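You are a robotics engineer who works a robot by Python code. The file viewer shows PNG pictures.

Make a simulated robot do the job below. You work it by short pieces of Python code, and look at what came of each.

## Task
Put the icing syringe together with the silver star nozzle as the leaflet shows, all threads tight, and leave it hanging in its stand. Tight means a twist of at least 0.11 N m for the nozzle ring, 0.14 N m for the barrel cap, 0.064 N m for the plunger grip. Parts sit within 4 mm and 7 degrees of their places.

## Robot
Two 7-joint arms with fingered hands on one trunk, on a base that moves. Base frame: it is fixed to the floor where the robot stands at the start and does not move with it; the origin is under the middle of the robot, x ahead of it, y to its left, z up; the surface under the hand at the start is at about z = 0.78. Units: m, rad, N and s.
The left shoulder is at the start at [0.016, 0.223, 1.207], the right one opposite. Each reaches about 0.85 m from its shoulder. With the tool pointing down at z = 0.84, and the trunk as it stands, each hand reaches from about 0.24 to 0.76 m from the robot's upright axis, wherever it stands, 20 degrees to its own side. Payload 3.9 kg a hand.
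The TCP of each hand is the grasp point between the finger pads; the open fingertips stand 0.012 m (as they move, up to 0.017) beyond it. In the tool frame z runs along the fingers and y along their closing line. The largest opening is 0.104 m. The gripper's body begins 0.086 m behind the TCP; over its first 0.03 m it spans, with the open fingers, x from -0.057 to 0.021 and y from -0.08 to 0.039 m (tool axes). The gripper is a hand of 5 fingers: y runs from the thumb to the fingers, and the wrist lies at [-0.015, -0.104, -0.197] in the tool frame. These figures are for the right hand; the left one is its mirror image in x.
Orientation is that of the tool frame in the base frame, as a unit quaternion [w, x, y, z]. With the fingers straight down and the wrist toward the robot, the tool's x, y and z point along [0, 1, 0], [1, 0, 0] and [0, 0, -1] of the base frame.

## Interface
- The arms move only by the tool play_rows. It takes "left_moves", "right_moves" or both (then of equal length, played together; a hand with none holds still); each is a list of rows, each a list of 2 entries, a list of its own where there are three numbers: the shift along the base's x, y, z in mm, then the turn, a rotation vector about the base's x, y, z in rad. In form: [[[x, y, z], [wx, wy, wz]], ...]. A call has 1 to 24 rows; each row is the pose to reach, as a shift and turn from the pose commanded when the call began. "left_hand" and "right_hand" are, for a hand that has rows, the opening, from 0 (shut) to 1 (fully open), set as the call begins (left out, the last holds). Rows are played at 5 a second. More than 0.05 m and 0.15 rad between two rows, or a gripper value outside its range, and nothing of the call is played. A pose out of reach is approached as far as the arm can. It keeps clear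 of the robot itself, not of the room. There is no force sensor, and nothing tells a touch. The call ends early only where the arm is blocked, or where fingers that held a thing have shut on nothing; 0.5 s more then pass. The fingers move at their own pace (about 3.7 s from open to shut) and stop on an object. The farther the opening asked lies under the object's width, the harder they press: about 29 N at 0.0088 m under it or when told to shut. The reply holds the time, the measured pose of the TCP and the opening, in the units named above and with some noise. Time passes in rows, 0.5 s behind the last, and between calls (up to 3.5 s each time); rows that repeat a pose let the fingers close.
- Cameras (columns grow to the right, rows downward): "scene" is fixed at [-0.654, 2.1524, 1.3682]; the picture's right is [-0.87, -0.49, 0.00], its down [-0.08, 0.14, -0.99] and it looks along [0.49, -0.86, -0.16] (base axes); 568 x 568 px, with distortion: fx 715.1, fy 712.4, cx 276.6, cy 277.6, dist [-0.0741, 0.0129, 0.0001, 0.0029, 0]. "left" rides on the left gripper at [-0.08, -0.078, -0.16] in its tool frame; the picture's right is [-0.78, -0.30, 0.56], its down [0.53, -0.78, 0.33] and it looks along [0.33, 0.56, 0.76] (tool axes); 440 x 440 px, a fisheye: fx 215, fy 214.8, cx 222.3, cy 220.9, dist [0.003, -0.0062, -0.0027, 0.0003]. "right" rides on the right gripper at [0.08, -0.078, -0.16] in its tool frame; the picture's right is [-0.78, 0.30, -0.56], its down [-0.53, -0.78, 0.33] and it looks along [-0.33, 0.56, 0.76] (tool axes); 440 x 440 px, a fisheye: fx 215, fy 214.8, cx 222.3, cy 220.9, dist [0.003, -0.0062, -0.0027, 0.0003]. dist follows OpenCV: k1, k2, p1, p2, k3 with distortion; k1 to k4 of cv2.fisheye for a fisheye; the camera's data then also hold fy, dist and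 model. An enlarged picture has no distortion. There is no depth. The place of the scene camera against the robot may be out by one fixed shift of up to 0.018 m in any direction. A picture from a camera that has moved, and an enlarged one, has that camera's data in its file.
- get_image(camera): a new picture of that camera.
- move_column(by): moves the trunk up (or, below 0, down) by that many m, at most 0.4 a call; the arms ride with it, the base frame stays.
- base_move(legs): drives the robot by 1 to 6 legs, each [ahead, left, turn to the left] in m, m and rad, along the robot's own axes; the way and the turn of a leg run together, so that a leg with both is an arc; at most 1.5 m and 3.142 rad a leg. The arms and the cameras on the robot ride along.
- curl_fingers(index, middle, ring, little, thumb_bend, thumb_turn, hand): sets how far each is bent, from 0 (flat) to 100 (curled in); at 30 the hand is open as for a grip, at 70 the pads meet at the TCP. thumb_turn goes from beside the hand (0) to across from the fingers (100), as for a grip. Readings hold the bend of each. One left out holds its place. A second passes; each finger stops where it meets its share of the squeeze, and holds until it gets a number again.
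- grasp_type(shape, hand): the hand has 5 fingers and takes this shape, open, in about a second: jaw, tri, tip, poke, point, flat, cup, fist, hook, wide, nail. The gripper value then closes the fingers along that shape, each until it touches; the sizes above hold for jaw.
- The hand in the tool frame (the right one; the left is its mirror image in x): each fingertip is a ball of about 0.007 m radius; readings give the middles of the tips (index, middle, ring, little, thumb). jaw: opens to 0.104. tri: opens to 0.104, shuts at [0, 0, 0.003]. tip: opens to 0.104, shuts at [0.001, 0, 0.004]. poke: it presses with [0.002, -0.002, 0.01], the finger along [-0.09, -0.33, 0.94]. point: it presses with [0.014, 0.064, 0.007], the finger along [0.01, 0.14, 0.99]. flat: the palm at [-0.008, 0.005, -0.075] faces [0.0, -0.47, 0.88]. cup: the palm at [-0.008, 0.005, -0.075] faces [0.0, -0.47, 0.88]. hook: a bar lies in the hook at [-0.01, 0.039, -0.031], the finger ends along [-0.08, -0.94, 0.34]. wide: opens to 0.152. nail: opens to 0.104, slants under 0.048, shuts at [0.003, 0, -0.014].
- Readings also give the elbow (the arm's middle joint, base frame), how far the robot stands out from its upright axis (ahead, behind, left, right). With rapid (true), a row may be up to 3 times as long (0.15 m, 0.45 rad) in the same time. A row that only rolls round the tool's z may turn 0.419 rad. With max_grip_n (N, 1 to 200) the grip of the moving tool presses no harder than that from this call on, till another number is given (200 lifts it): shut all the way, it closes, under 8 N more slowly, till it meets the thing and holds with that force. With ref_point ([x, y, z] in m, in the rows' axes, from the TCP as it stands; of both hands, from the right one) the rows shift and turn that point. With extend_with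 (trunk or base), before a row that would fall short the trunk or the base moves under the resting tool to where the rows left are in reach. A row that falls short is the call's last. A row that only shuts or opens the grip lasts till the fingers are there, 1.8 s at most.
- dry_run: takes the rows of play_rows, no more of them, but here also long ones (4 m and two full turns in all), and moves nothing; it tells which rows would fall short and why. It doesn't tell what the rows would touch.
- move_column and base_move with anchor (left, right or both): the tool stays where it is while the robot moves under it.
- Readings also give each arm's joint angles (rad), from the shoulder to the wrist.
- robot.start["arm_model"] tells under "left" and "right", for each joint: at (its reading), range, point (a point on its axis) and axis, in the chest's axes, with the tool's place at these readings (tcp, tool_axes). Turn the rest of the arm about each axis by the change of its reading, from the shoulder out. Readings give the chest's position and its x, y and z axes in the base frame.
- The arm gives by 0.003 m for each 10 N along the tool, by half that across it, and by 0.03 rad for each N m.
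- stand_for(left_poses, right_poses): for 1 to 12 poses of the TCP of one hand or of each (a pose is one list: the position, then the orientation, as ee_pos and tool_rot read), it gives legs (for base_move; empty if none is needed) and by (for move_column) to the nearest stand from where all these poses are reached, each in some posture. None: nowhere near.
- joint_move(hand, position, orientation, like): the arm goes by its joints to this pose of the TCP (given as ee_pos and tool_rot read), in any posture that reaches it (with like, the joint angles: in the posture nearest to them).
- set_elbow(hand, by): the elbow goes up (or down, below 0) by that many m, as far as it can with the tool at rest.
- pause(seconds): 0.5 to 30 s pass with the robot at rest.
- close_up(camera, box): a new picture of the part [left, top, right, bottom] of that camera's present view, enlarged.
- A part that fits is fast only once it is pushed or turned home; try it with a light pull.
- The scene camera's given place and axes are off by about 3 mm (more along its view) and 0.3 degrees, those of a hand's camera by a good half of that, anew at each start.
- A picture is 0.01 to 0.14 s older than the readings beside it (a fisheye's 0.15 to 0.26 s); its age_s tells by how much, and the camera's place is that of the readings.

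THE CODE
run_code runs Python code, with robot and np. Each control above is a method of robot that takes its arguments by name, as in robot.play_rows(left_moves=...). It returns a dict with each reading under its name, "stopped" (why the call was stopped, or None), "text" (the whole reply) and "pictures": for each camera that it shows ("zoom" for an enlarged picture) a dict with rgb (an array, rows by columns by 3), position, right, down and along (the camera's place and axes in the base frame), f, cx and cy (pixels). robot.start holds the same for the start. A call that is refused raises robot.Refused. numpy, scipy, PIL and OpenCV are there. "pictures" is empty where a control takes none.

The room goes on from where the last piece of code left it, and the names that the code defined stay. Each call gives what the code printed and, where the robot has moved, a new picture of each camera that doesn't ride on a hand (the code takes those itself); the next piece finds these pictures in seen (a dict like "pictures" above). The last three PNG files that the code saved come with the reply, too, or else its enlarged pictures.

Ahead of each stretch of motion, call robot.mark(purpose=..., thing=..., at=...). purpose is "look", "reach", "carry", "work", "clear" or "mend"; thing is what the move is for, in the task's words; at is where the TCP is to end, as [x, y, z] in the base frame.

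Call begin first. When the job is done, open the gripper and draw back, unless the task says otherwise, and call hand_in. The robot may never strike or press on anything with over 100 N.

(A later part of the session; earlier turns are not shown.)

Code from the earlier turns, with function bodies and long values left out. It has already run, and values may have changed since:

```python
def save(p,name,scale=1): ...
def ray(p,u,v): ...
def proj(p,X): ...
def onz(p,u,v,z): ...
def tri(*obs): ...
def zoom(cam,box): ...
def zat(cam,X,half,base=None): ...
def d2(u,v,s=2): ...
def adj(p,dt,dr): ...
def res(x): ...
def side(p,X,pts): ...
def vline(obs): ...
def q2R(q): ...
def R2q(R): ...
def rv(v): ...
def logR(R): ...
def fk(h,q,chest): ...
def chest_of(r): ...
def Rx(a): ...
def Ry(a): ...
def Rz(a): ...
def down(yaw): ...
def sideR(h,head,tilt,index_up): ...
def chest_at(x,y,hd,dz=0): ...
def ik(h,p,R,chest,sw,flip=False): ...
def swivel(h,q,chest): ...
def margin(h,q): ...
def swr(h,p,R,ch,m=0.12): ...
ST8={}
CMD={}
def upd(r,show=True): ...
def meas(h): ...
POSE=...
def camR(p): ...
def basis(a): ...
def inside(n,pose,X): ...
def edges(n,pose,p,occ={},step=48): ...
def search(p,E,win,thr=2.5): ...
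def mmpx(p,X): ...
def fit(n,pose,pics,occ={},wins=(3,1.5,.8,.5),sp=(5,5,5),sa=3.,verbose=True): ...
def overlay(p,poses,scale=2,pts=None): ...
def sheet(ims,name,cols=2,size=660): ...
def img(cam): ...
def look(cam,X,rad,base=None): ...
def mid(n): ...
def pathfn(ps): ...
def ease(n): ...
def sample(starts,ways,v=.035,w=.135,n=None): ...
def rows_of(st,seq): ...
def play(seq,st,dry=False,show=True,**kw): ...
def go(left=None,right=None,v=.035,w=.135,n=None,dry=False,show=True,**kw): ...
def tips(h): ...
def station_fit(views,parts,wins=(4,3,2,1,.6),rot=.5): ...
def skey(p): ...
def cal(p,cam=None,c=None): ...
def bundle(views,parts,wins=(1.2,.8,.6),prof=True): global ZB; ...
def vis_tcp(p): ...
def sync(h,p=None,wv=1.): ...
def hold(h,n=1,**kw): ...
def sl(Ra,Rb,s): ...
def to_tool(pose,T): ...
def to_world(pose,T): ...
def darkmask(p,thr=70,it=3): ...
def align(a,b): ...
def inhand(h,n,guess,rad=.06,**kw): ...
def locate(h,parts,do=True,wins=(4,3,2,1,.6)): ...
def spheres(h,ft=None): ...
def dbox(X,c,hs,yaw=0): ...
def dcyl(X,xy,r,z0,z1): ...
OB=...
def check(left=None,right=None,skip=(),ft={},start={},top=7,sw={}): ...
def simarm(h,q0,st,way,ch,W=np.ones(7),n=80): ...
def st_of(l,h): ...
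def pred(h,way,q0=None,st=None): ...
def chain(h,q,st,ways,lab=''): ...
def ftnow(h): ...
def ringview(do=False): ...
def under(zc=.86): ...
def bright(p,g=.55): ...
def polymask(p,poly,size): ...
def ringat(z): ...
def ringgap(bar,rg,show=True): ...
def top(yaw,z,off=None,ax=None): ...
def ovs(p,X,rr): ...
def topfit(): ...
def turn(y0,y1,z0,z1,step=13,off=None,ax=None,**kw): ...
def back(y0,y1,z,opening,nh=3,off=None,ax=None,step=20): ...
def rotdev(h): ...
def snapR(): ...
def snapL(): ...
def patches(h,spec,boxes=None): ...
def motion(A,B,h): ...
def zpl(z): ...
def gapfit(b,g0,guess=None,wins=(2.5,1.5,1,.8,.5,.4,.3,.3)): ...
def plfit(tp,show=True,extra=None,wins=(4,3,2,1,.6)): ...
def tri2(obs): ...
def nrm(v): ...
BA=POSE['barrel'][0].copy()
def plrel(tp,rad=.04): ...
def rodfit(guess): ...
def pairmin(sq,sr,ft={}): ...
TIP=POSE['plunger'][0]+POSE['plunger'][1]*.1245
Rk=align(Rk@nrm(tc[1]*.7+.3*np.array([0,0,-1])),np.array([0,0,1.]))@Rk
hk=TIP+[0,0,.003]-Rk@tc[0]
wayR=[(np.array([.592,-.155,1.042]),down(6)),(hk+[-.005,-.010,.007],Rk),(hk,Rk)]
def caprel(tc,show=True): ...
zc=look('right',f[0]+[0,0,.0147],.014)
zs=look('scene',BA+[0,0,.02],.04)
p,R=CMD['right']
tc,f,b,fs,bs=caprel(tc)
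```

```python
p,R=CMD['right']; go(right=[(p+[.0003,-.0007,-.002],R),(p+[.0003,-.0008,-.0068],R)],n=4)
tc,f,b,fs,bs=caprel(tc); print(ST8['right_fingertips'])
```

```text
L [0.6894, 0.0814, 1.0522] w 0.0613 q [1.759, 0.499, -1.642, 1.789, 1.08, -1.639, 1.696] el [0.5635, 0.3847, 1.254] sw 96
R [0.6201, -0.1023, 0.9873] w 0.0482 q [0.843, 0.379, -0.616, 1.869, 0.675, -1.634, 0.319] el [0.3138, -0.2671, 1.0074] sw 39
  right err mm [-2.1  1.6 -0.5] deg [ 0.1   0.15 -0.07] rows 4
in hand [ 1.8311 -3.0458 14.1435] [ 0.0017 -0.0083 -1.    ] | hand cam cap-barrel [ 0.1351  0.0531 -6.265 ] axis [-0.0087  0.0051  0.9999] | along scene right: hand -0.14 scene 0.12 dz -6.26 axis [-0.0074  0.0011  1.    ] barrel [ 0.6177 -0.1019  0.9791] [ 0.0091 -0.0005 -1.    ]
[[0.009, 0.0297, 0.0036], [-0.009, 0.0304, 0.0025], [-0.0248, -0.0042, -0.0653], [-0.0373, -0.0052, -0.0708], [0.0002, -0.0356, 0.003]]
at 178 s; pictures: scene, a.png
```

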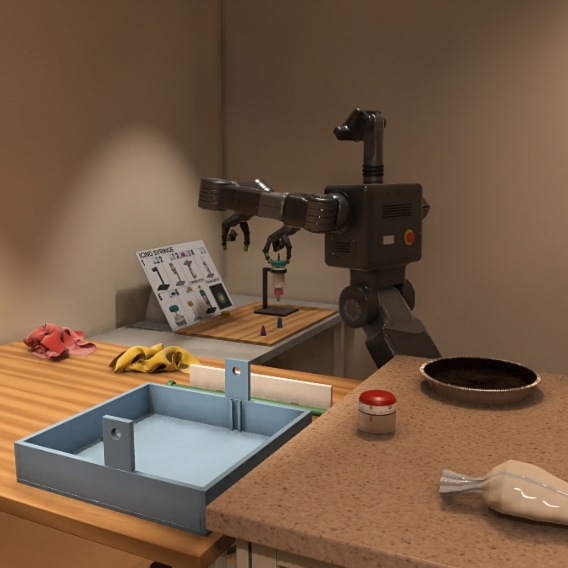

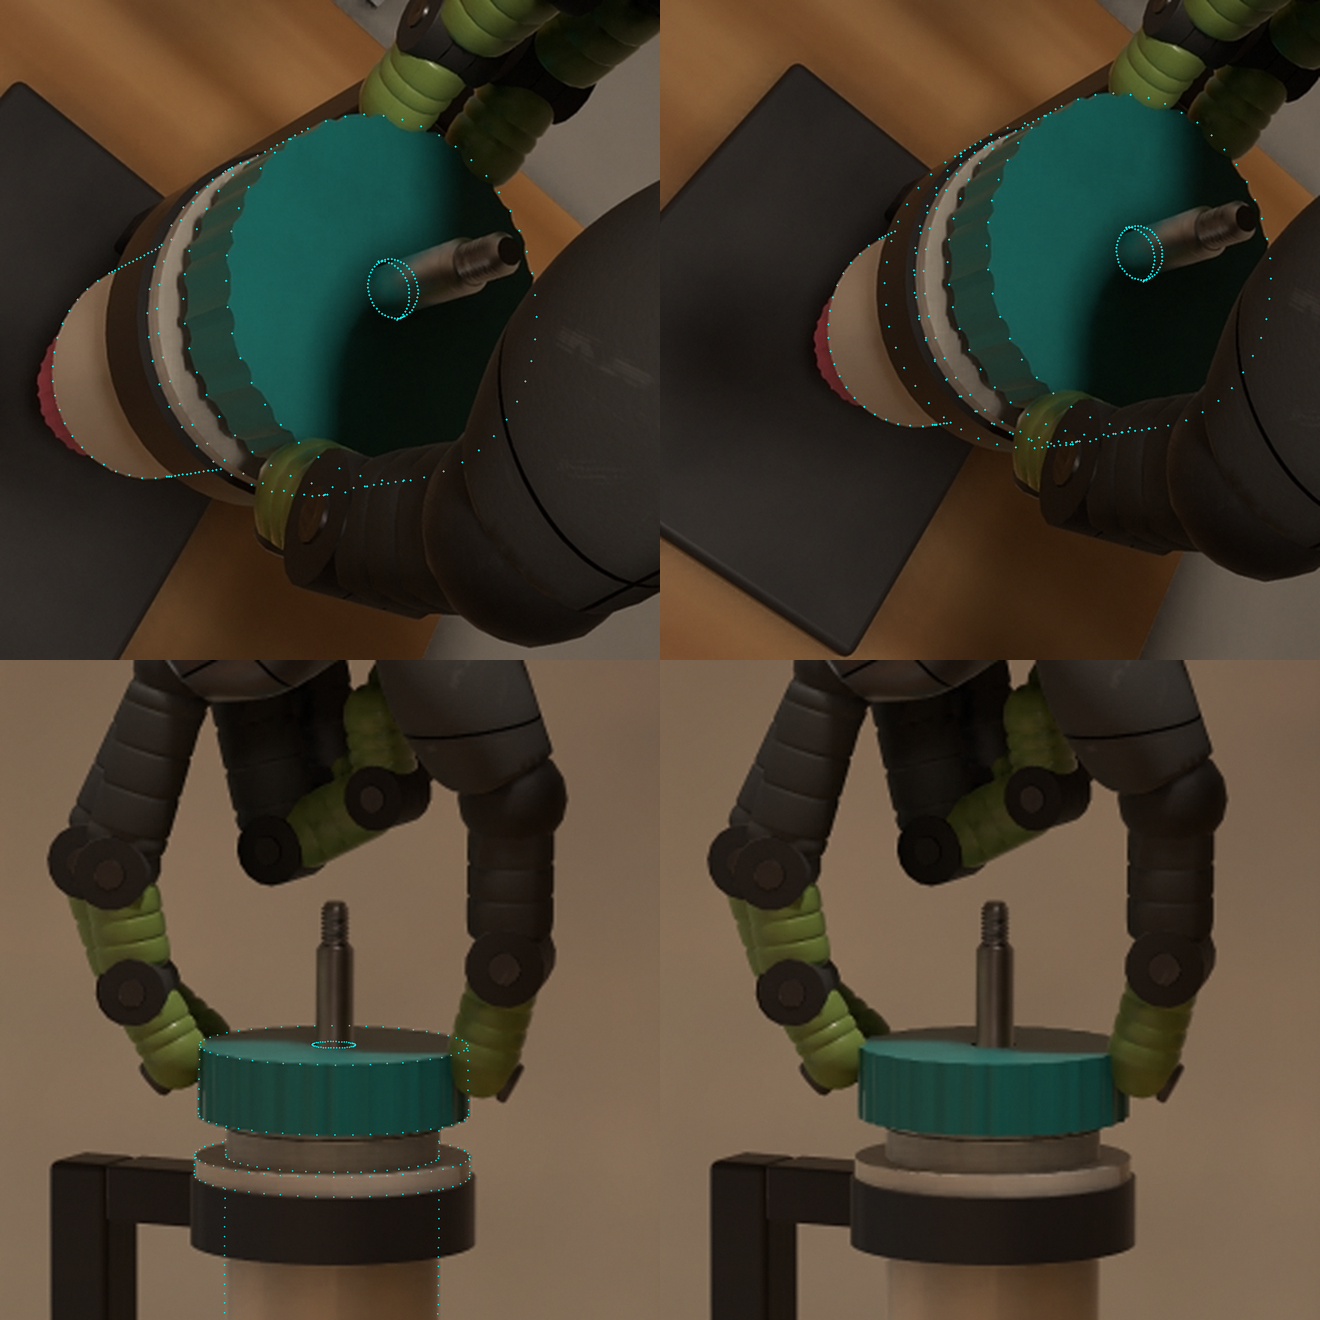

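```python
POSE['barrel']=(np.array([.6179,-.1019,.9789]),nrm([.005,0,-1])); BA=POSE['barrel'][0].copy()
POSE['cap']=(BA-[0,0,.0063],np.array([0,0,1.]))
OB['cap']=lambda X: dcyl(X,BA,.0283,.9675,.9875); OB['plunger']=lambda X: dcyl(X,BA,.004,.98,1.0172)
RC=BA+POSE['barrel'][1]*(.1149-.0074); print(RC)
pR,RR=CMD['right']; pL,RL=CMD['left']
ftR=[[0.009,0.044,0.0035],[-0.0087,0.044,0.0035],[-0.025,-0.005,-0.065],[-0.0377,-0.005,-0.07],[0,-0.045,0.0034]]
ftL=[[-0.009,0.05,0.0035],[0.0087,0.05,0.0035],[0.025,-0.005,-0.065],[0.0377,-0.005,-0.07],[0,-0.05,0.0034]]
for hd_,tl in((20,12),(30,12)):
    Rh=sideR('right',hd_,tl,True); pin=RC-Rh@np.array([.0003,-.001,.0035])
    wayR=[(pR+[.008,-.045,.012],sl(RR,Rh,.03)),(np.array([.59,-.19,.965]),sl(RR,Rh,.42)),(np.array([.555,-.155,.90]),sl(RR,Rh,.88)),(pin-Rh[:,2]*.05,Rh)]
    print(hd_,np.rad2deg(np.linalg.norm(logR(Rh@RR.T)))); q=pred('right',wayR+[(pin,Rh)])
    wayL=[(np.array([.675,.04,1.052]),down(16)),(np.array([.635,-.06,1.052]),down(30)),top(35,1.04,np.array([-.0005,-.0028,0]),BA)]
    check(left=wayL,right=wayR,ft={'right':ftR,'left':ftL},top=10)
```

```text
[ 0.6184 -0.1019  0.8714]
20 108.39698650785238
   [ 0.8   0.47 -0.48  1.85  0.75 -1.55  0.3 ] [ 0.287 -0.29   1.007] sw 38 m 0.46
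   [ 0.58  0.52 -0.31  1.96  0.73 -1.39  0.44] [ 0.233 -0.293  0.973] sw 34 m 0.55
   [ 0.33  0.5  -0.15  2.07  0.66 -1.21  0.58] [ 0.172 -0.272  0.937] sw 31 m 0.44
   [ 0.09  0.37 -0.03  2.14  0.54 -1.02  0.71] [ 0.122 -0.22   0.903] sw 24 m 0.37
   [-0.11  0.17  0.03  2.17  0.41 -0.79  0.8 ] [ 0.079 -0.14   0.883] sw 12 m 0.35
   [-0.25 -0.08  0.05  2.13  0.32 -0.54  0.85] [ 0.057 -0.05   0.886] sw -6 m 0.32
   [-0.31 -0.33  0.03  2.02  0.24 -0.31  0.87] [0.068 0.029 0.906] sw -28 m 0.08
   [-0.19 -0.43  0.04  1.84  0.18 -0.23  0.84] [0.115 0.049 0.911] sw -36 m -0.03
R cap 5 (tip4 @0.01); R barrel 13 (tip4 @0.01); R sring 17 (tip4 @0.01); R sarm 18 (tip0 @0.01); R post 18 (tip1 @0.01); R plunger 22 (prox2 @0.01); L plunger 32 (tip4 @0.84); L cap 45 (tip4 @1.00); R board 46 (knuckle @1.00); R neck 47 (tip0 @1.00)
30 102.33953605537077
   [ 0.81  0.46 -0.48  1.84  0.76 -1.56  0.28] [ 0.289 -0.29   1.009] sw 38 m 0.45
   [ 0.6   0.52 -0.31  1.93  0.78 -1.41  0.4 ] [ 0.238 -0.294  0.977] sw 34 m 0.58
   [ 0.36  0.51 -0.14  2.02  0.76 -1.23  0.52] [ 0.179 -0.278  0.943] sw 31 m 0.49
   [ 0.13  0.41 -0.02  2.09  0.7  -1.05  0.62] [ 0.129 -0.236  0.91 ] sw 26 m 0.42
   [-0.07  0.24  0.05  2.12  0.63 -0.84  0.69] [ 0.085 -0.168  0.888] sw 17 m 0.39
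   [-0.21  0.04  0.07  2.1   0.6  -0.61  0.72] [ 0.057 -0.093  0.883] sw 5 m 0.42
   [-0.25 -0.14  0.04  2.    0.56 -0.42  0.73] [ 0.065 -0.031  0.888] sw -12 m 0.26
   [-0.15 -0.25  0.01  1.84  0.49 -0.35  0.7 ] [ 0.106 -0.007  0.89 ] sw -21 m 0.15
R cap 5 (tip4 @0.01); R barrel 13 (tip4 @0.01); R sring 17 (tip4 @0.01); R sarm 18 (tip0 @0.01); R post 18 (tip1 @0.01); R plunger 22 (prox2 @0.01); L plunger 32 (tip4 @0.83); L cap 45 (tip4 @1.00); R board 46 (knuckle @1.00); R neck 47 (tip0 @1.00)
at 178 s; pictures: none, as the robot has not moved
```

```python
ftT=[[0.0,0.058,0.003],[-0.009,-0.004,-0.05],[-0.025,-0.005,-0.065],[-0.0377,-0.005,-0.07],[0,-0.059,0.002]]
for hd_,tl in((45,12),(55,12)):
    Rh=sideR('right',hd_,tl,True); pin=RC-Rh@np.array([.0003,-.001,.0035])
    wayR=[(pR+[.009,-.048,.012],sl(RR,Rh,.03)),(np.array([.61,-.19,.965]),sl(RR,Rh,.42)),(np.array([.583,-.168,.905]),sl(RR,Rh,.88)),(pin-Rh[:,2]*.05,Rh)]
    print(hd_,np.rad2deg(np.linalg.norm(logR(Rh@RR.T)))); q=pred('right',wayR+[(pin,Rh)])
    check(left=wayL,right=wayR,ft={'right':ftR,'left':ftL},top=12)
    check(right=[(pin,Rh)],left=[top(35,.988)],ft={'right':ftT,'left':ftL},top=10,start={'right':wayR[-1],'left':wayL[-1]},sw={'right':15})
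```

```text
45 94.1514282953017
   [ 0.83  0.46 -0.49  1.81  0.78 -1.57  0.25] [ 0.294 -0.29   1.013] sw 38 m 0.44
   [ 0.67  0.5  -0.33  1.85  0.84 -1.43  0.33] [ 0.253 -0.294  0.986] sw 34 m 0.58
   [ 0.47  0.5  -0.18  1.89  0.88 -1.27  0.4 ] [ 0.209 -0.284  0.955] sw 31 m 0.63
   [ 0.28  0.44 -0.05  1.92  0.9  -1.12  0.48] [ 0.168 -0.255  0.925] sw 27 m 0.59
   [ 0.11  0.33  0.04  1.95  0.92 -0.94  0.52] [ 0.129 -0.211  0.9  ] sw 21 m 0.57
   [-0.03  0.2   0.09  1.93  0.97 -0.76  0.52] [ 0.1   -0.158  0.885] sw 14 m 0.58
   [-0.12  0.06  0.07  1.88  1.02 -0.59  0.48] [ 0.084 -0.105  0.88 ] sw 5 m 0.46
   [-0.06 -0.05  0.01  1.79  0.93 -0.53  0.46] [ 0.113 -0.078  0.879] sw -4 m 0.35
R cap 5 (tip4 @0.01); R barrel 13 (tip4 @0.01); R sring 17 (tip4 @0.01); R sarm 18 (tip0 @0.01); R post 18 (tip1 @0.01); R plunger 22 (prox2 @0.01); L plunger 32 (tip4 @0.82); R sbase 43 (prox3 @1.00); L cap 45 (tip4 @1.00); R wall 46 (elbow @0.34); R board 46 (knuckle @1.00); R neck 47 (tip0 @1.00)
L cap 11 (tip4 @0.88); L plunger 15 (prox2 @1.00); R barrel 16 (prox1 @1.00); R neck 17 (prox1 @1.00); L barrel 19 (tip4 @1.00); L post 19 (tip0 @1.00); L sarm 19 (tip0 @1.00); L sring 20 (tip4 @1.00); R sbase 25 (prox3 @1.00); R post 30 (tip0 @1.00)
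55 89.42963629090609
   [ 0.83  0.46 -0.5   1.8   0.78 -1.57  0.24] [ 0.296 -0.29   1.014] sw 38 m 0.43
   [ 0.69  0.5  -0.34  1.82  0.88 -1.45  0.29] [ 0.258 -0.295  0.99 ] sw 34 m 0.56
   [ 0.51  0.51 -0.18  1.83  0.95 -1.31  0.34] [ 0.217 -0.287  0.961] sw 31 m 0.68
   [ 0.34  0.46 -0.06  1.85  1.02 -1.17  0.39] [ 0.18  -0.264  0.933] sw 27 m 0.66
   [ 0.17  0.37  0.05  1.87  1.08 -1.03  0.4 ] [ 0.143 -0.227  0.907] sw 23 m 0.65
   [ 0.04  0.25  0.11  1.84  1.17 -0.88  0.38] [ 0.116 -0.181  0.89 ] sw 17 m 0.65
   [-0.03  0.12  0.11  1.77  1.25 -0.76  0.31] [ 0.108 -0.135  0.881] sw 9 m 0.52
   [ 0.01  0.03  0.04  1.71  1.16 -0.69  0.3 ] [ 0.129 -0.109  0.879] sw 2 m 0.43
R cap 5 (tip4 @0.02); R barrel 13 (tip4 @0.02); R sring 17 (tip4 @0.02); R sarm 18 (tip0 @0.02); R post 18 (tip1 @0.02); R plunger 22 (prox2 @0.02); L plunger 32 (tip4 @0.83); R wall 44 (elbow @0.35); L cap 45 (tip4 @1.00); R sbase 45 (prox3 @1.00); R board 46 (knuckle @1.00); R neck 47 (tip0 @1.00)
L cap 11 (tip4 @0.88); L plunger 15 (prox2 @1.00); R barrel 16 (prox1 @1.00); R neck 17 (prox1 @1.00); L barrel 19 (tip4 @1.00); L post 19 (tip0 @1.00); L sarm 19 (tip0 @1.00); L sring 20 (tip4 @1.00); R post 21 (tip0 @1.00); R sbase 25 (prox3 @1.00)
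at 178 s; pictures: none, as the robot has not moved
```

```python
Rh=sideR('right',52,15,True); pin=RC-Rh@np.array([.0003,-.001,.0035])
wayR=[(pR+[.009,-.048,.012],sl(RR,Rh,.03)),(np.array([.61,-.19,.965]),sl(RR,Rh,.42)),(np.array([.586,-.168,.908]),sl(RR,Rh,.88)),(pin-Rh[:,2]*.045,Rh)]
sr=[CMD['right']]*3+sample({'right':CMD['right']},{'right':wayR})['right']
sq=sample({'left':CMD['left']},{'left':wayL},n=9)['left']; sq=[CMD['left']]*(len(sr)-len(sq))+sq
if pairmin(sq,sr,{'right':ftR,'left':ftL})>30:
    d=play({'left':sq,'right':sr},dict(CMD),dry=True)
    robot.mark(purpose='reach',thing='nozzle ring and barrel cap',at=[float(x) for x in pin])
    r=robot.grasp_type(shape='tri',hand='left'); upd(r,False)
    play({'left':sq,'right':sr},dict(CMD),left_hand=.7,right_hand=.72)
    zs=look('scene',BA-[0,0,.04],.09)
    POSE['barrel']=fit('barrel',POSE['barrel'],[zs],{'cap':POSE['cap'],'stand':POSE['stand']},wins=(2,1,.6,.4),sp=(.5,.5,3),sa=.5)
    zc=look('scene',BA+[0,0,.01],.045); POSE['cap']=fit('cap',POSE['cap'],[zc],wins=(2,1,.6,.4),sp=(.5,.5,3),sa=.7)
    sheet([overlay(zs,{k:POSE[k] for k in('barrel','cap','stand')}),overlay(zc,{'cap':POSE['cap']}),img('left'),img('right')],'a.png',2,660)
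```

```text
['66 cam/cam', '66 cam/cam', '66 cam/cam', '65 cam/cam', '72 cam/cam', '88 cam/cam', '110 cam/cam', '134 cam/cam', '157 cam/cam', '166 cam/cam', '169 cam/cam', '169 cam/cam', '171 cam/cam', '160 tip4/tip4', '146 tip4/thumbip', '136 tip4/thumbm', '127 tip4/thumbm', '124 tip4/thenar']
18 rows: every row is in reach
left fingertips at the last pose, as now bent (base frame): [[0.651, -0.078, 1.036], [0.611, -0.094, 1.087], [0.599, -0.083, 1.095], [0.591, -0.075, 1.102], [0.587, -0.122, 1.037]]
right fingertips at the last pose, as now bent (base frame): [[0.616, -0.151, 0.891], [0.613, -0.156, 0.874], [0.543, -0.19, 0.876], [0.537, -0.197, 0.866], [0.562, -0.114, 0.882]]
L [0.6208, -0.0992, 1.041] w 0.0716 q [1.738, -0.222, -1.672, 1.105, 1.229, -1.892, 2.14] el [0.5151, 0.1567, 1.2514] sw 102
R [0.5888, -0.1399, 0.8838] w 0.078 q [-0.047, 0.223, -0.03, 1.834, 1.082, -0.597, 0.546] el [0.0948, -0.1637, 0.8857] sw 17
  left err mm [0.9 0.7 1. ] deg [ 0.    0.26 -0.13] rows 18
  right err mm [-1.5 -0.4  0.1] deg [-0.04  0.45  0.03] rows 18
barrel o [ 0.6177 -0.102   0.979 ] a [ 0.0031 -0.0017 -1.    ] n [192] rms 0.38 d mm [-0.1925 -0.0973  0.0698]
cap o [ 0.6178 -0.102   0.9726] a [-0.0011  0.0015  1.    ] n [109] rms 0.51 d mm [-0.1267 -0.0797 -0.0029]
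at 184 s; pictures: scene, a.png
```

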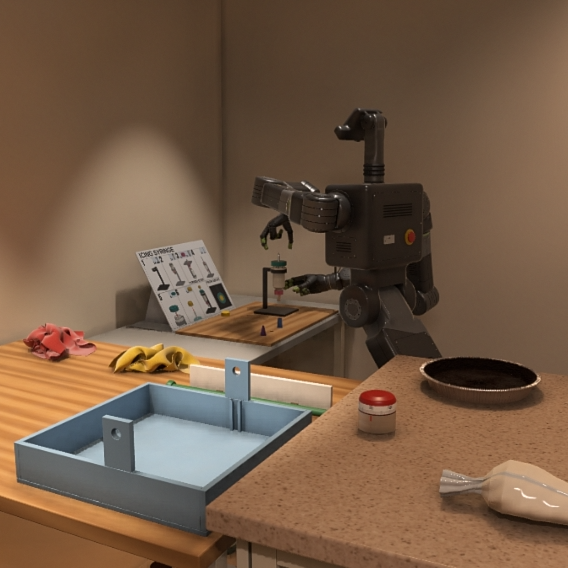

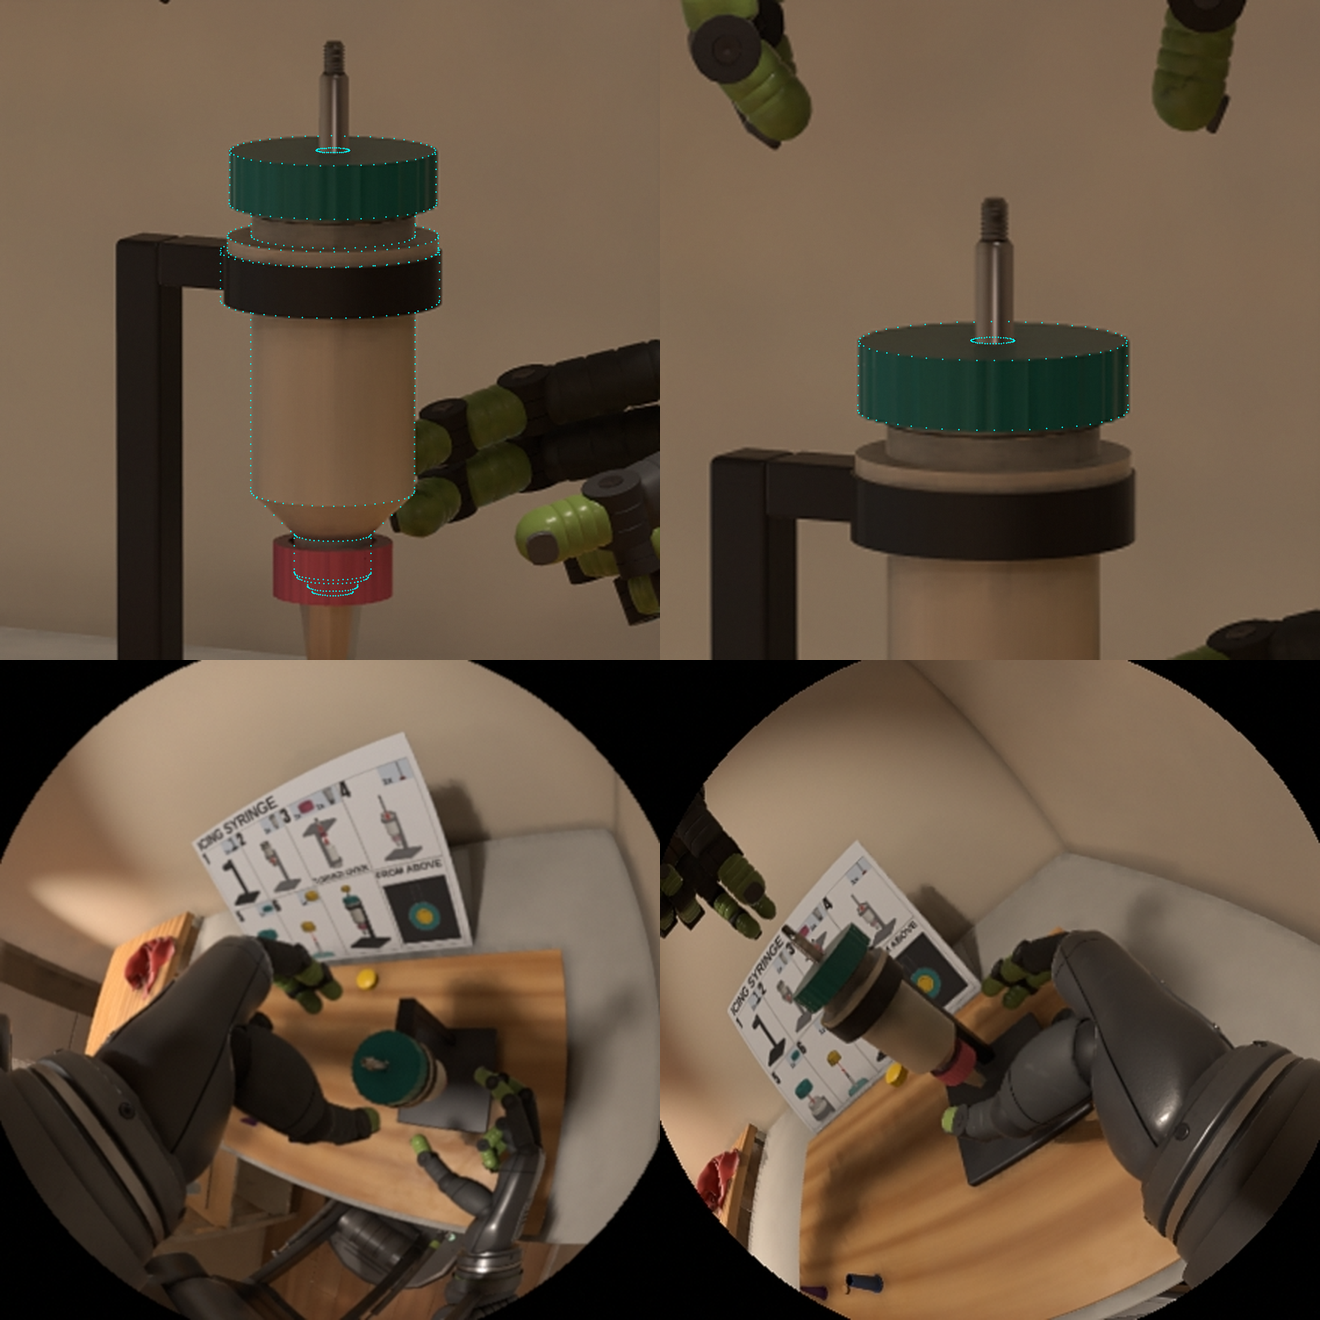

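```python
BA=POSE['barrel'][0].copy(); ab=nrm(POSE['barrel'][1]); POSE['stand']=(np.array([.6180,-.1019,.9597]),np.array([0,0,1.]))
POSE['ring']=(BA+ab*.1149,-ab); RC=BA+ab*(.1149-.0074)
TL,vL=locate('left',['cap','grip'],do=False); TR,vR=locate('right',['cap','barrel','ring','stand'],do=False)
print(to_tool(POSE['cap'],TL)[0]*1e3,to_tool((RC,ab),TR)[0]*1e3)
sheet([overlay(vL[0],{'cap':POSE['cap']}),overlay(vL[1],{'grip':POSE['grip']}),overlay(vR[1],{k:POSE[k] for k in('barrel','cap','stand','ring')}),overlay(vR[2],{k:POSE[k] for k in('barrel','ring')})],'a.png',2,660)
```

```text
left [ 0.6009 -0.211   1.1997] world dt [0.5742 1.6139 2.908 ] dr [ 0.1362 -0.297  -0.1585] rms 0.7237763452962362
  true-cmd mm [0.5 1.4 2.4] deg [-0.04  0.12 -0.11] true-reading [-0.4  0.8  1.4]
right [ 0.4472 -0.1961  1.0039] world dt [-0.5098 -0.2159 -0.1537] dr [-0.232   0.0233  0.0001] rms 0.5610001944820099
  true-cmd mm [-1.3  2.2  0.3] deg [-0.04  0.24  0.08] true-reading [0.3 2.7 0.1]
[-1.4587 -3.9925 69.8514] [-0.1008  1.3395 47.1396]
at 184 s; pictures: a.png
```

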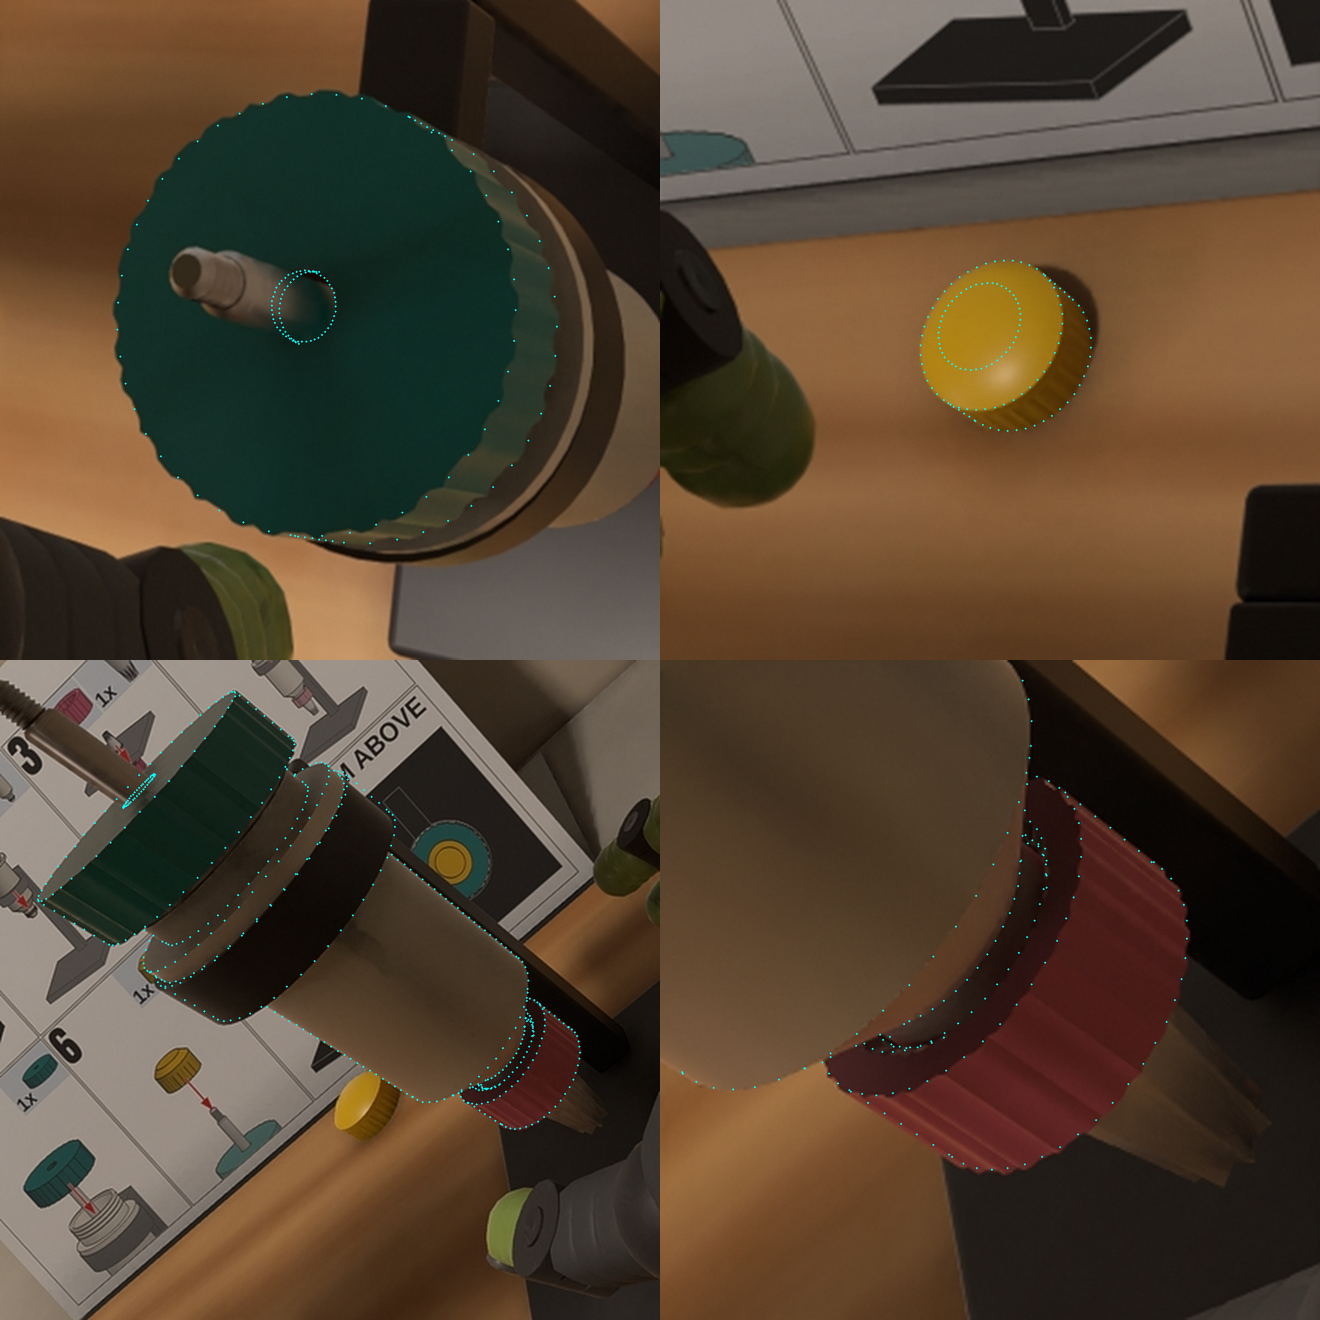

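```python
CMD['left']=(TL[0],CMD['left'][1]); CMD['right']=(TR[0],CMD['right'][1])
AX2=BA[:2].copy(); OFC=np.array([-.0006,-.0028,0]); zc0=POSE['cap'][0][2]+.0115
pin=RC-Rh@np.array([.0003,-.0012,.003])
robot.mark(purpose='reach',thing='nozzle ring and barrel cap',at=[float(x) for x in pin])
r=robot.grasp_type(shape='tip',hand='right'); upd(r,False)
go(left=[top(35,zc0,OFC,AX2)],right=[(pin,Rh)],n=8,left_hand=.62,right_hand=.42)
print(ST8['left_fingertips'],ST8['right_fingertips'])
def both(show=True,gl=None,gr=None):
    global tcl,trr
    tcl,o1=inhand('left','cap',gl or tcl,.05,wins=(3,2,1,.6,.4),sp=(3,3,2),sa=1,verbose=False); tcl=(tcl[0],nrm(tcl[1]))
    p0=img('right'); T=vis_tcp(p0); rw=to_world(gr or trr,T); z=bright(look('right',rw[0]+[0,0,.008],.035,p0)); bw=(rw[0]+rw[1]*.1149,-rw[1])
    f=fit('ring',rw,[z],{'barrel':bw},wins=(3,2,1,.6,.4),sp=(3,3,3),sa=.7,verbose=False); trr=to_tool(f,T); trr=(trr[0],nrm(trr[1]))
    print('  ring centre in right',(trr[0]+trr[1]*.0074)*1e3,trr[1]); ft=np.array(ST8['right_fingertips'])
    o2=overlay(z,{'ring':f,'barrel':(f[0]+f[1]*.1149,-f[1])},pts=ft[[0,4]]@T[1].T+T[0])
    zc=look('scene',BA+[0,0,.0],.045); zr=look('scene',RC,.045)
    c=fit('cap',POSE['cap'],[zc],wins=(3,2,1,.6,.4),sp=(.7,.7,4),sa=1,verbose=False)
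    if show: sheet([o1,o2,overlay(zc,{'cap':c}),zr],'a.png',2,660)
    print('  cap scene',c[0],c[1]); return z,zc
z0,zc=both(gl=to_tool(POSE['cap'],CMD['left']),gr=to_tool(POSE['ring'],CMD['right']))
```

```text
L [0.6186, -0.1016, 0.9824] w 0.0643 q [1.639, -0.236, -1.735, 1.098, 1.175, -1.827, 2.187] el [0.5152, 0.1508, 1.2192] sw 101
R [0.618, -0.1061, 0.8716] w 0.0435 q [0.021, 0.23, -0.178, 1.752, 0.974, -0.476, 0.654] el [0.1142, -0.1673, 0.8845] sw 18
  left err mm [-1.1 -1.7 -1.7] deg [ 0.    0.26 -0.13] rows 8
  right err mm [ 0.8 -0.8 -0.4] deg [-0.1   0.24  0.2 ] rows 8
[[-0.0079, 0.0387, 0.0036], [0.0095, 0.0396, 0.0037], [0.0256, -0.0073, -0.0548], [0.0355, -0.0084, -0.0616], [0.0004, -0.0398, 0.0036]] [[-0.0002, 0.0288, 0.0042], [-0.009, -0.0042, -0.0468], [-0.025, -0.0074, -0.055], [-0.0368, -0.0089, -0.0615], [0.0001, -0.03, 0.0033]]
  in left [-0.8841 -2.8821 10.8423] [ 0.0003 -0.0029 -1.    ]
  ring centre in right [ 1.4164 -1.2439  1.2278] [ 0.9658 -0.0037 -0.2594]
  cap scene [ 0.6177 -0.102   0.9726] [-0.0015  0.0024  1.    ]
at 188 s; pictures: scene, a.png
```

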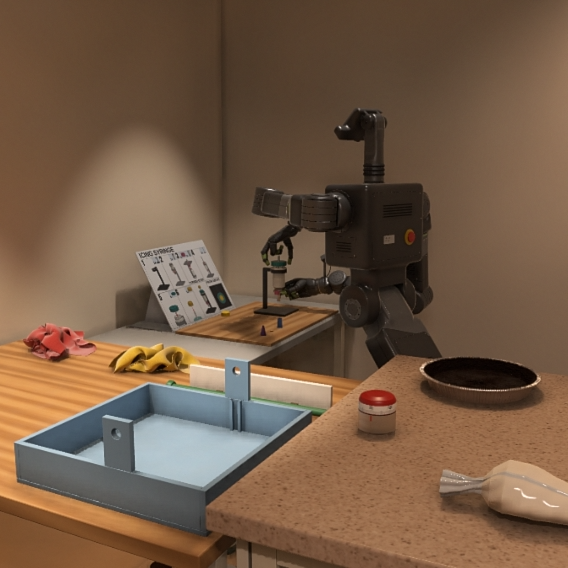

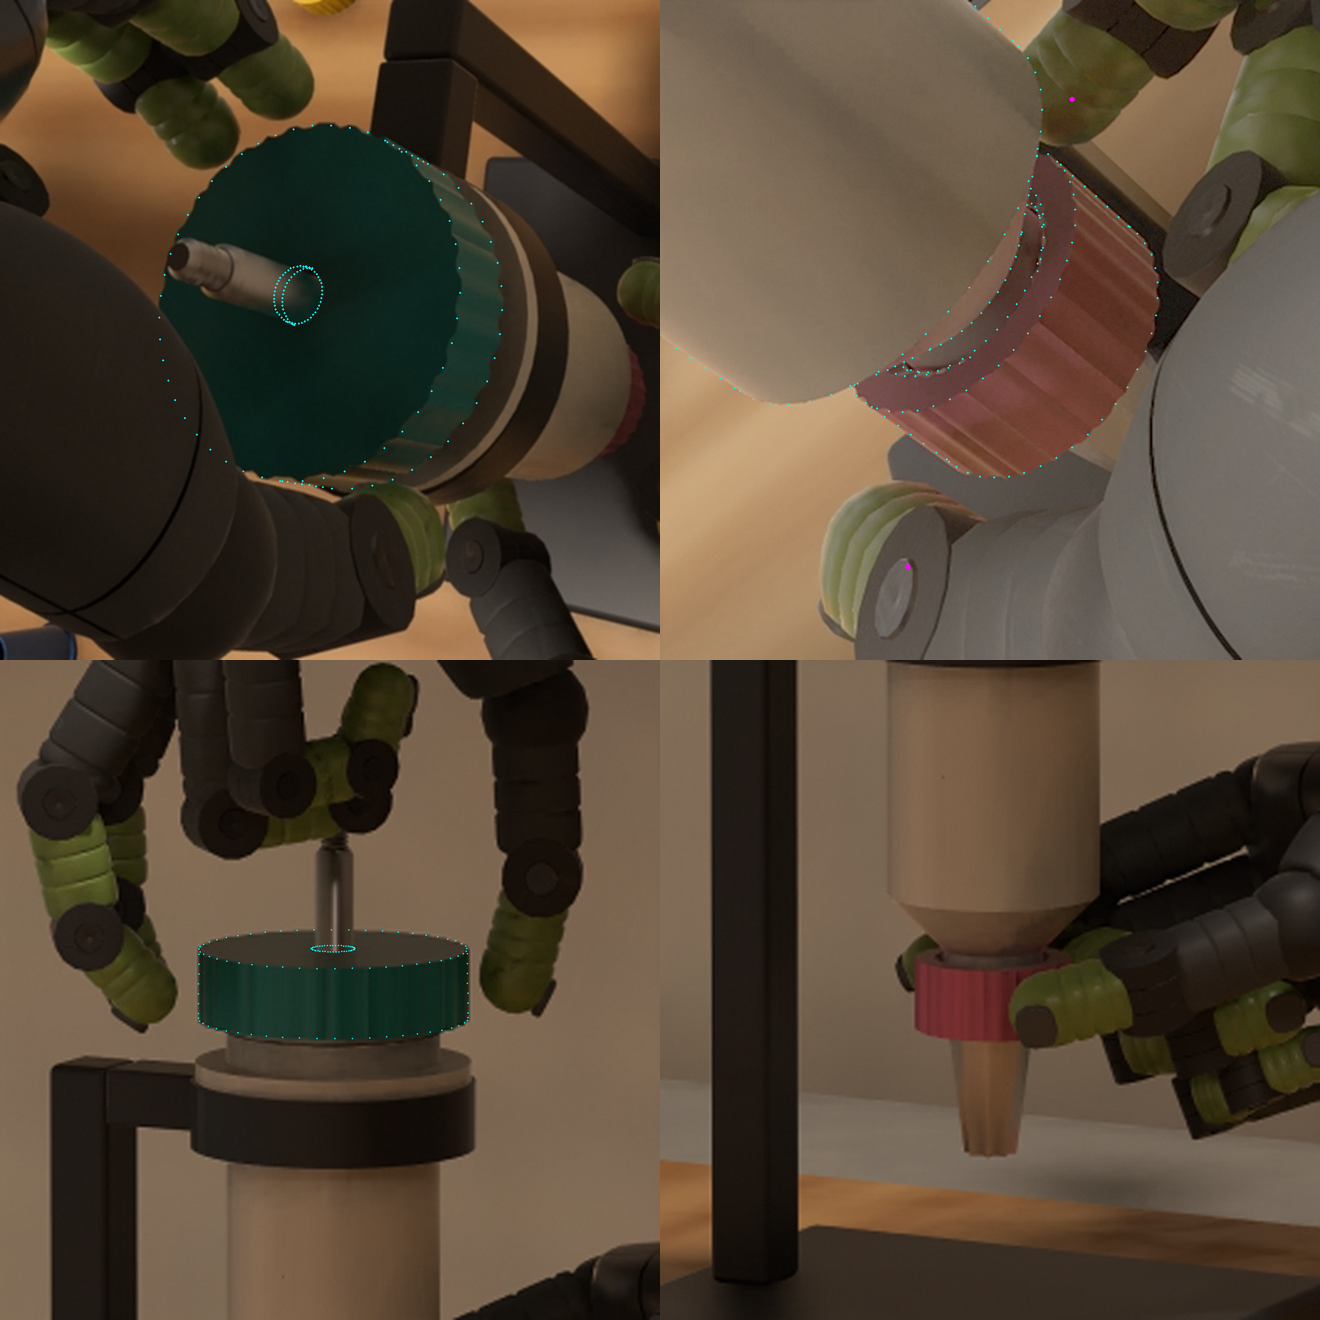

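```python
robot.mark(purpose='work',thing='barrel cap',at=[float(x) for x in top(-145,zc0-.005,OFC,AX2)[0]])
p,R=CMD['right']; hd=nrm([R[0,2],R[1,2],0])
go(right=[(p-hd*.001+[0,0,.0015],R)],left=[CMD['left']],n=5,right_hand=0,left_hand=0,max_grip_n=9)
print(ST8['left_fingertips'],ST8['right_fingertips'])
z1,zc1=both()
```

```text
L [0.6185, -0.1019, 0.9826] w 0.0489 q [1.639, -0.236, -1.735, 1.098, 1.175, -1.827, 2.187] el [0.5152, 0.1508, 1.2192] sw 101
R [0.6166, -0.1064, 0.8731] w 0.0261 q [0.019, 0.227, -0.175, 1.761, 0.963, -0.482, 0.66] el [0.1137, -0.165, 0.8882] sw 18
  left err mm [-1.2 -2.  -1.5] deg [-0.05  0.15 -0.13] rows 5
  right err mm [ 0.1 -0.3 -0.4] deg [-0.04  0.27  0.12] rows 5
[[-0.0099, 0.0315, 0.0041], [0.0095, 0.0312, 0.0043], [0.0247, -0.0056, -0.0654], [0.0372, -0.0056, -0.07], [0.0003, -0.0339, 0.0029]] [[0.0006, 0.0206, 0.0042], [-0.009, -0.0035, -0.0579], [-0.0253, -0.0055, -0.0645], [-0.0374, -0.0053, -0.0691], [0.0006, -0.0224, 0.0027]]
  in left [-0.6903 -2.054  10.226 ] [ 0.0018 -0.0036 -1.    ]
  ring centre in right [ 0.6348 -0.9786  1.5002] [ 0.9658 -0.0055 -0.2592]
  cap scene [ 0.618  -0.1019  0.9727] [-0.0012  0.0048  1.    ]
at 190 s; pictures: scene, a.png
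```

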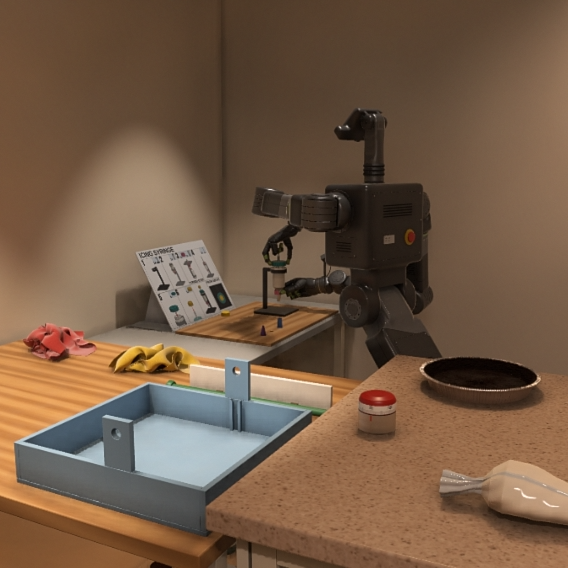

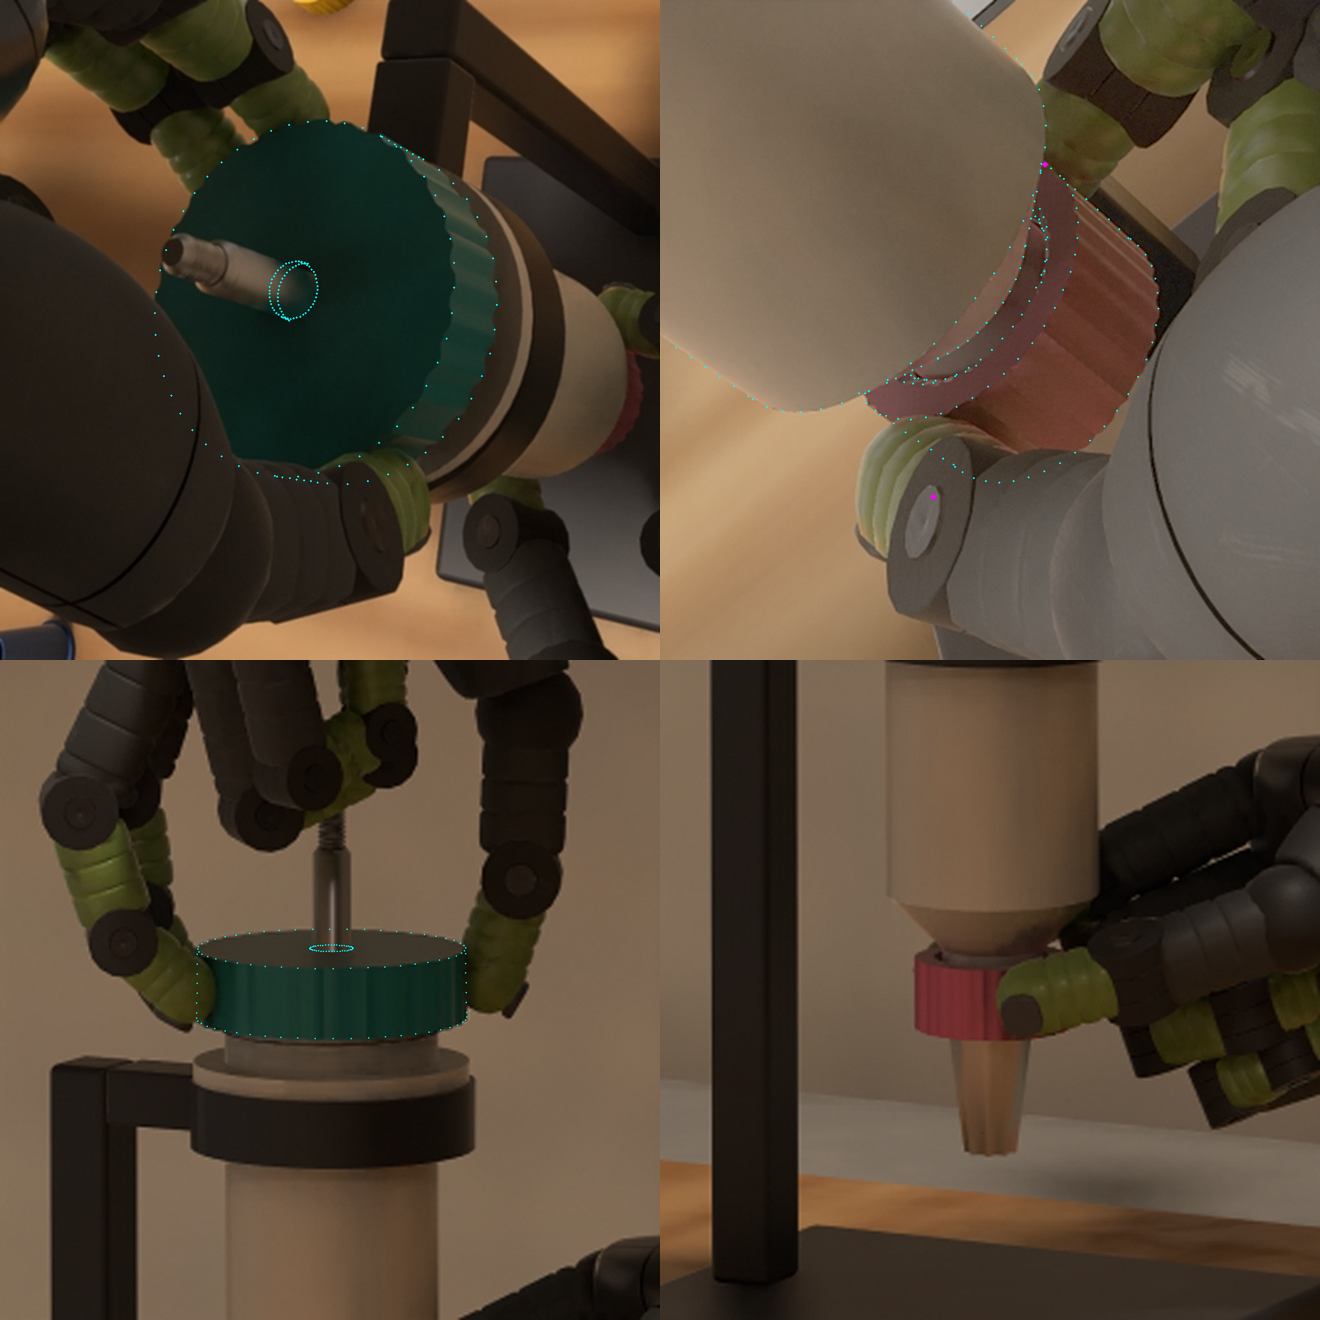

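```python
zc_=zc0
turn(35,-145,zc_,zc_-.0016,off=OFC,ax=AX2); zc_-=.0016
print(ST8['left_fingertips'],ST8['right_fingertips'])
z2,zc2=both()
```

```text
L [0.6164, -0.1056, 0.982] w 0.049 q [1.471, -0.089, -1.374, 0.674, 1.979, -1.548, -1.489] el [0.5366, 0.1971, 1.1723] sw 77
R [0.6164, -0.1065, 0.8732] w 0.0258 q [0.017, 0.229, -0.175, 1.761, 0.967, -0.48, 0.658] el [0.116, -0.1676, 0.8872] sw 18
  left err mm [ 0.6 -1.5 -0.5] deg [-0.15 -0.05  0.13] rows 15
[[-0.0094, 0.0303, 0.0045], [0.009, 0.0294, 0.004], [0.0254, -0.004, -0.0661], [0.0371, -0.0046, -0.071], [0.0, -0.0355, 0.0023]] [[0.0006, 0.0206, 0.0042], [-0.0086, -0.0016, -0.0594], [-0.0258, -0.0049, -0.0653], [-0.0373, -0.0063, -0.0714], [0.0006, -0.0224, 0.0027]]
  in left [-0.4261 -2.6646 10.3428] [-0.0019 -0.0063 -1.    ]
  ring centre in right [ 0.4041 -1.1994  1.2412] [ 0.9656 -0.0078 -0.2599]
  cap scene [ 0.6171 -0.1024  0.9712] [-0.0122  0.0036  0.9999]
at 193 s; pictures: scene, a.png
```

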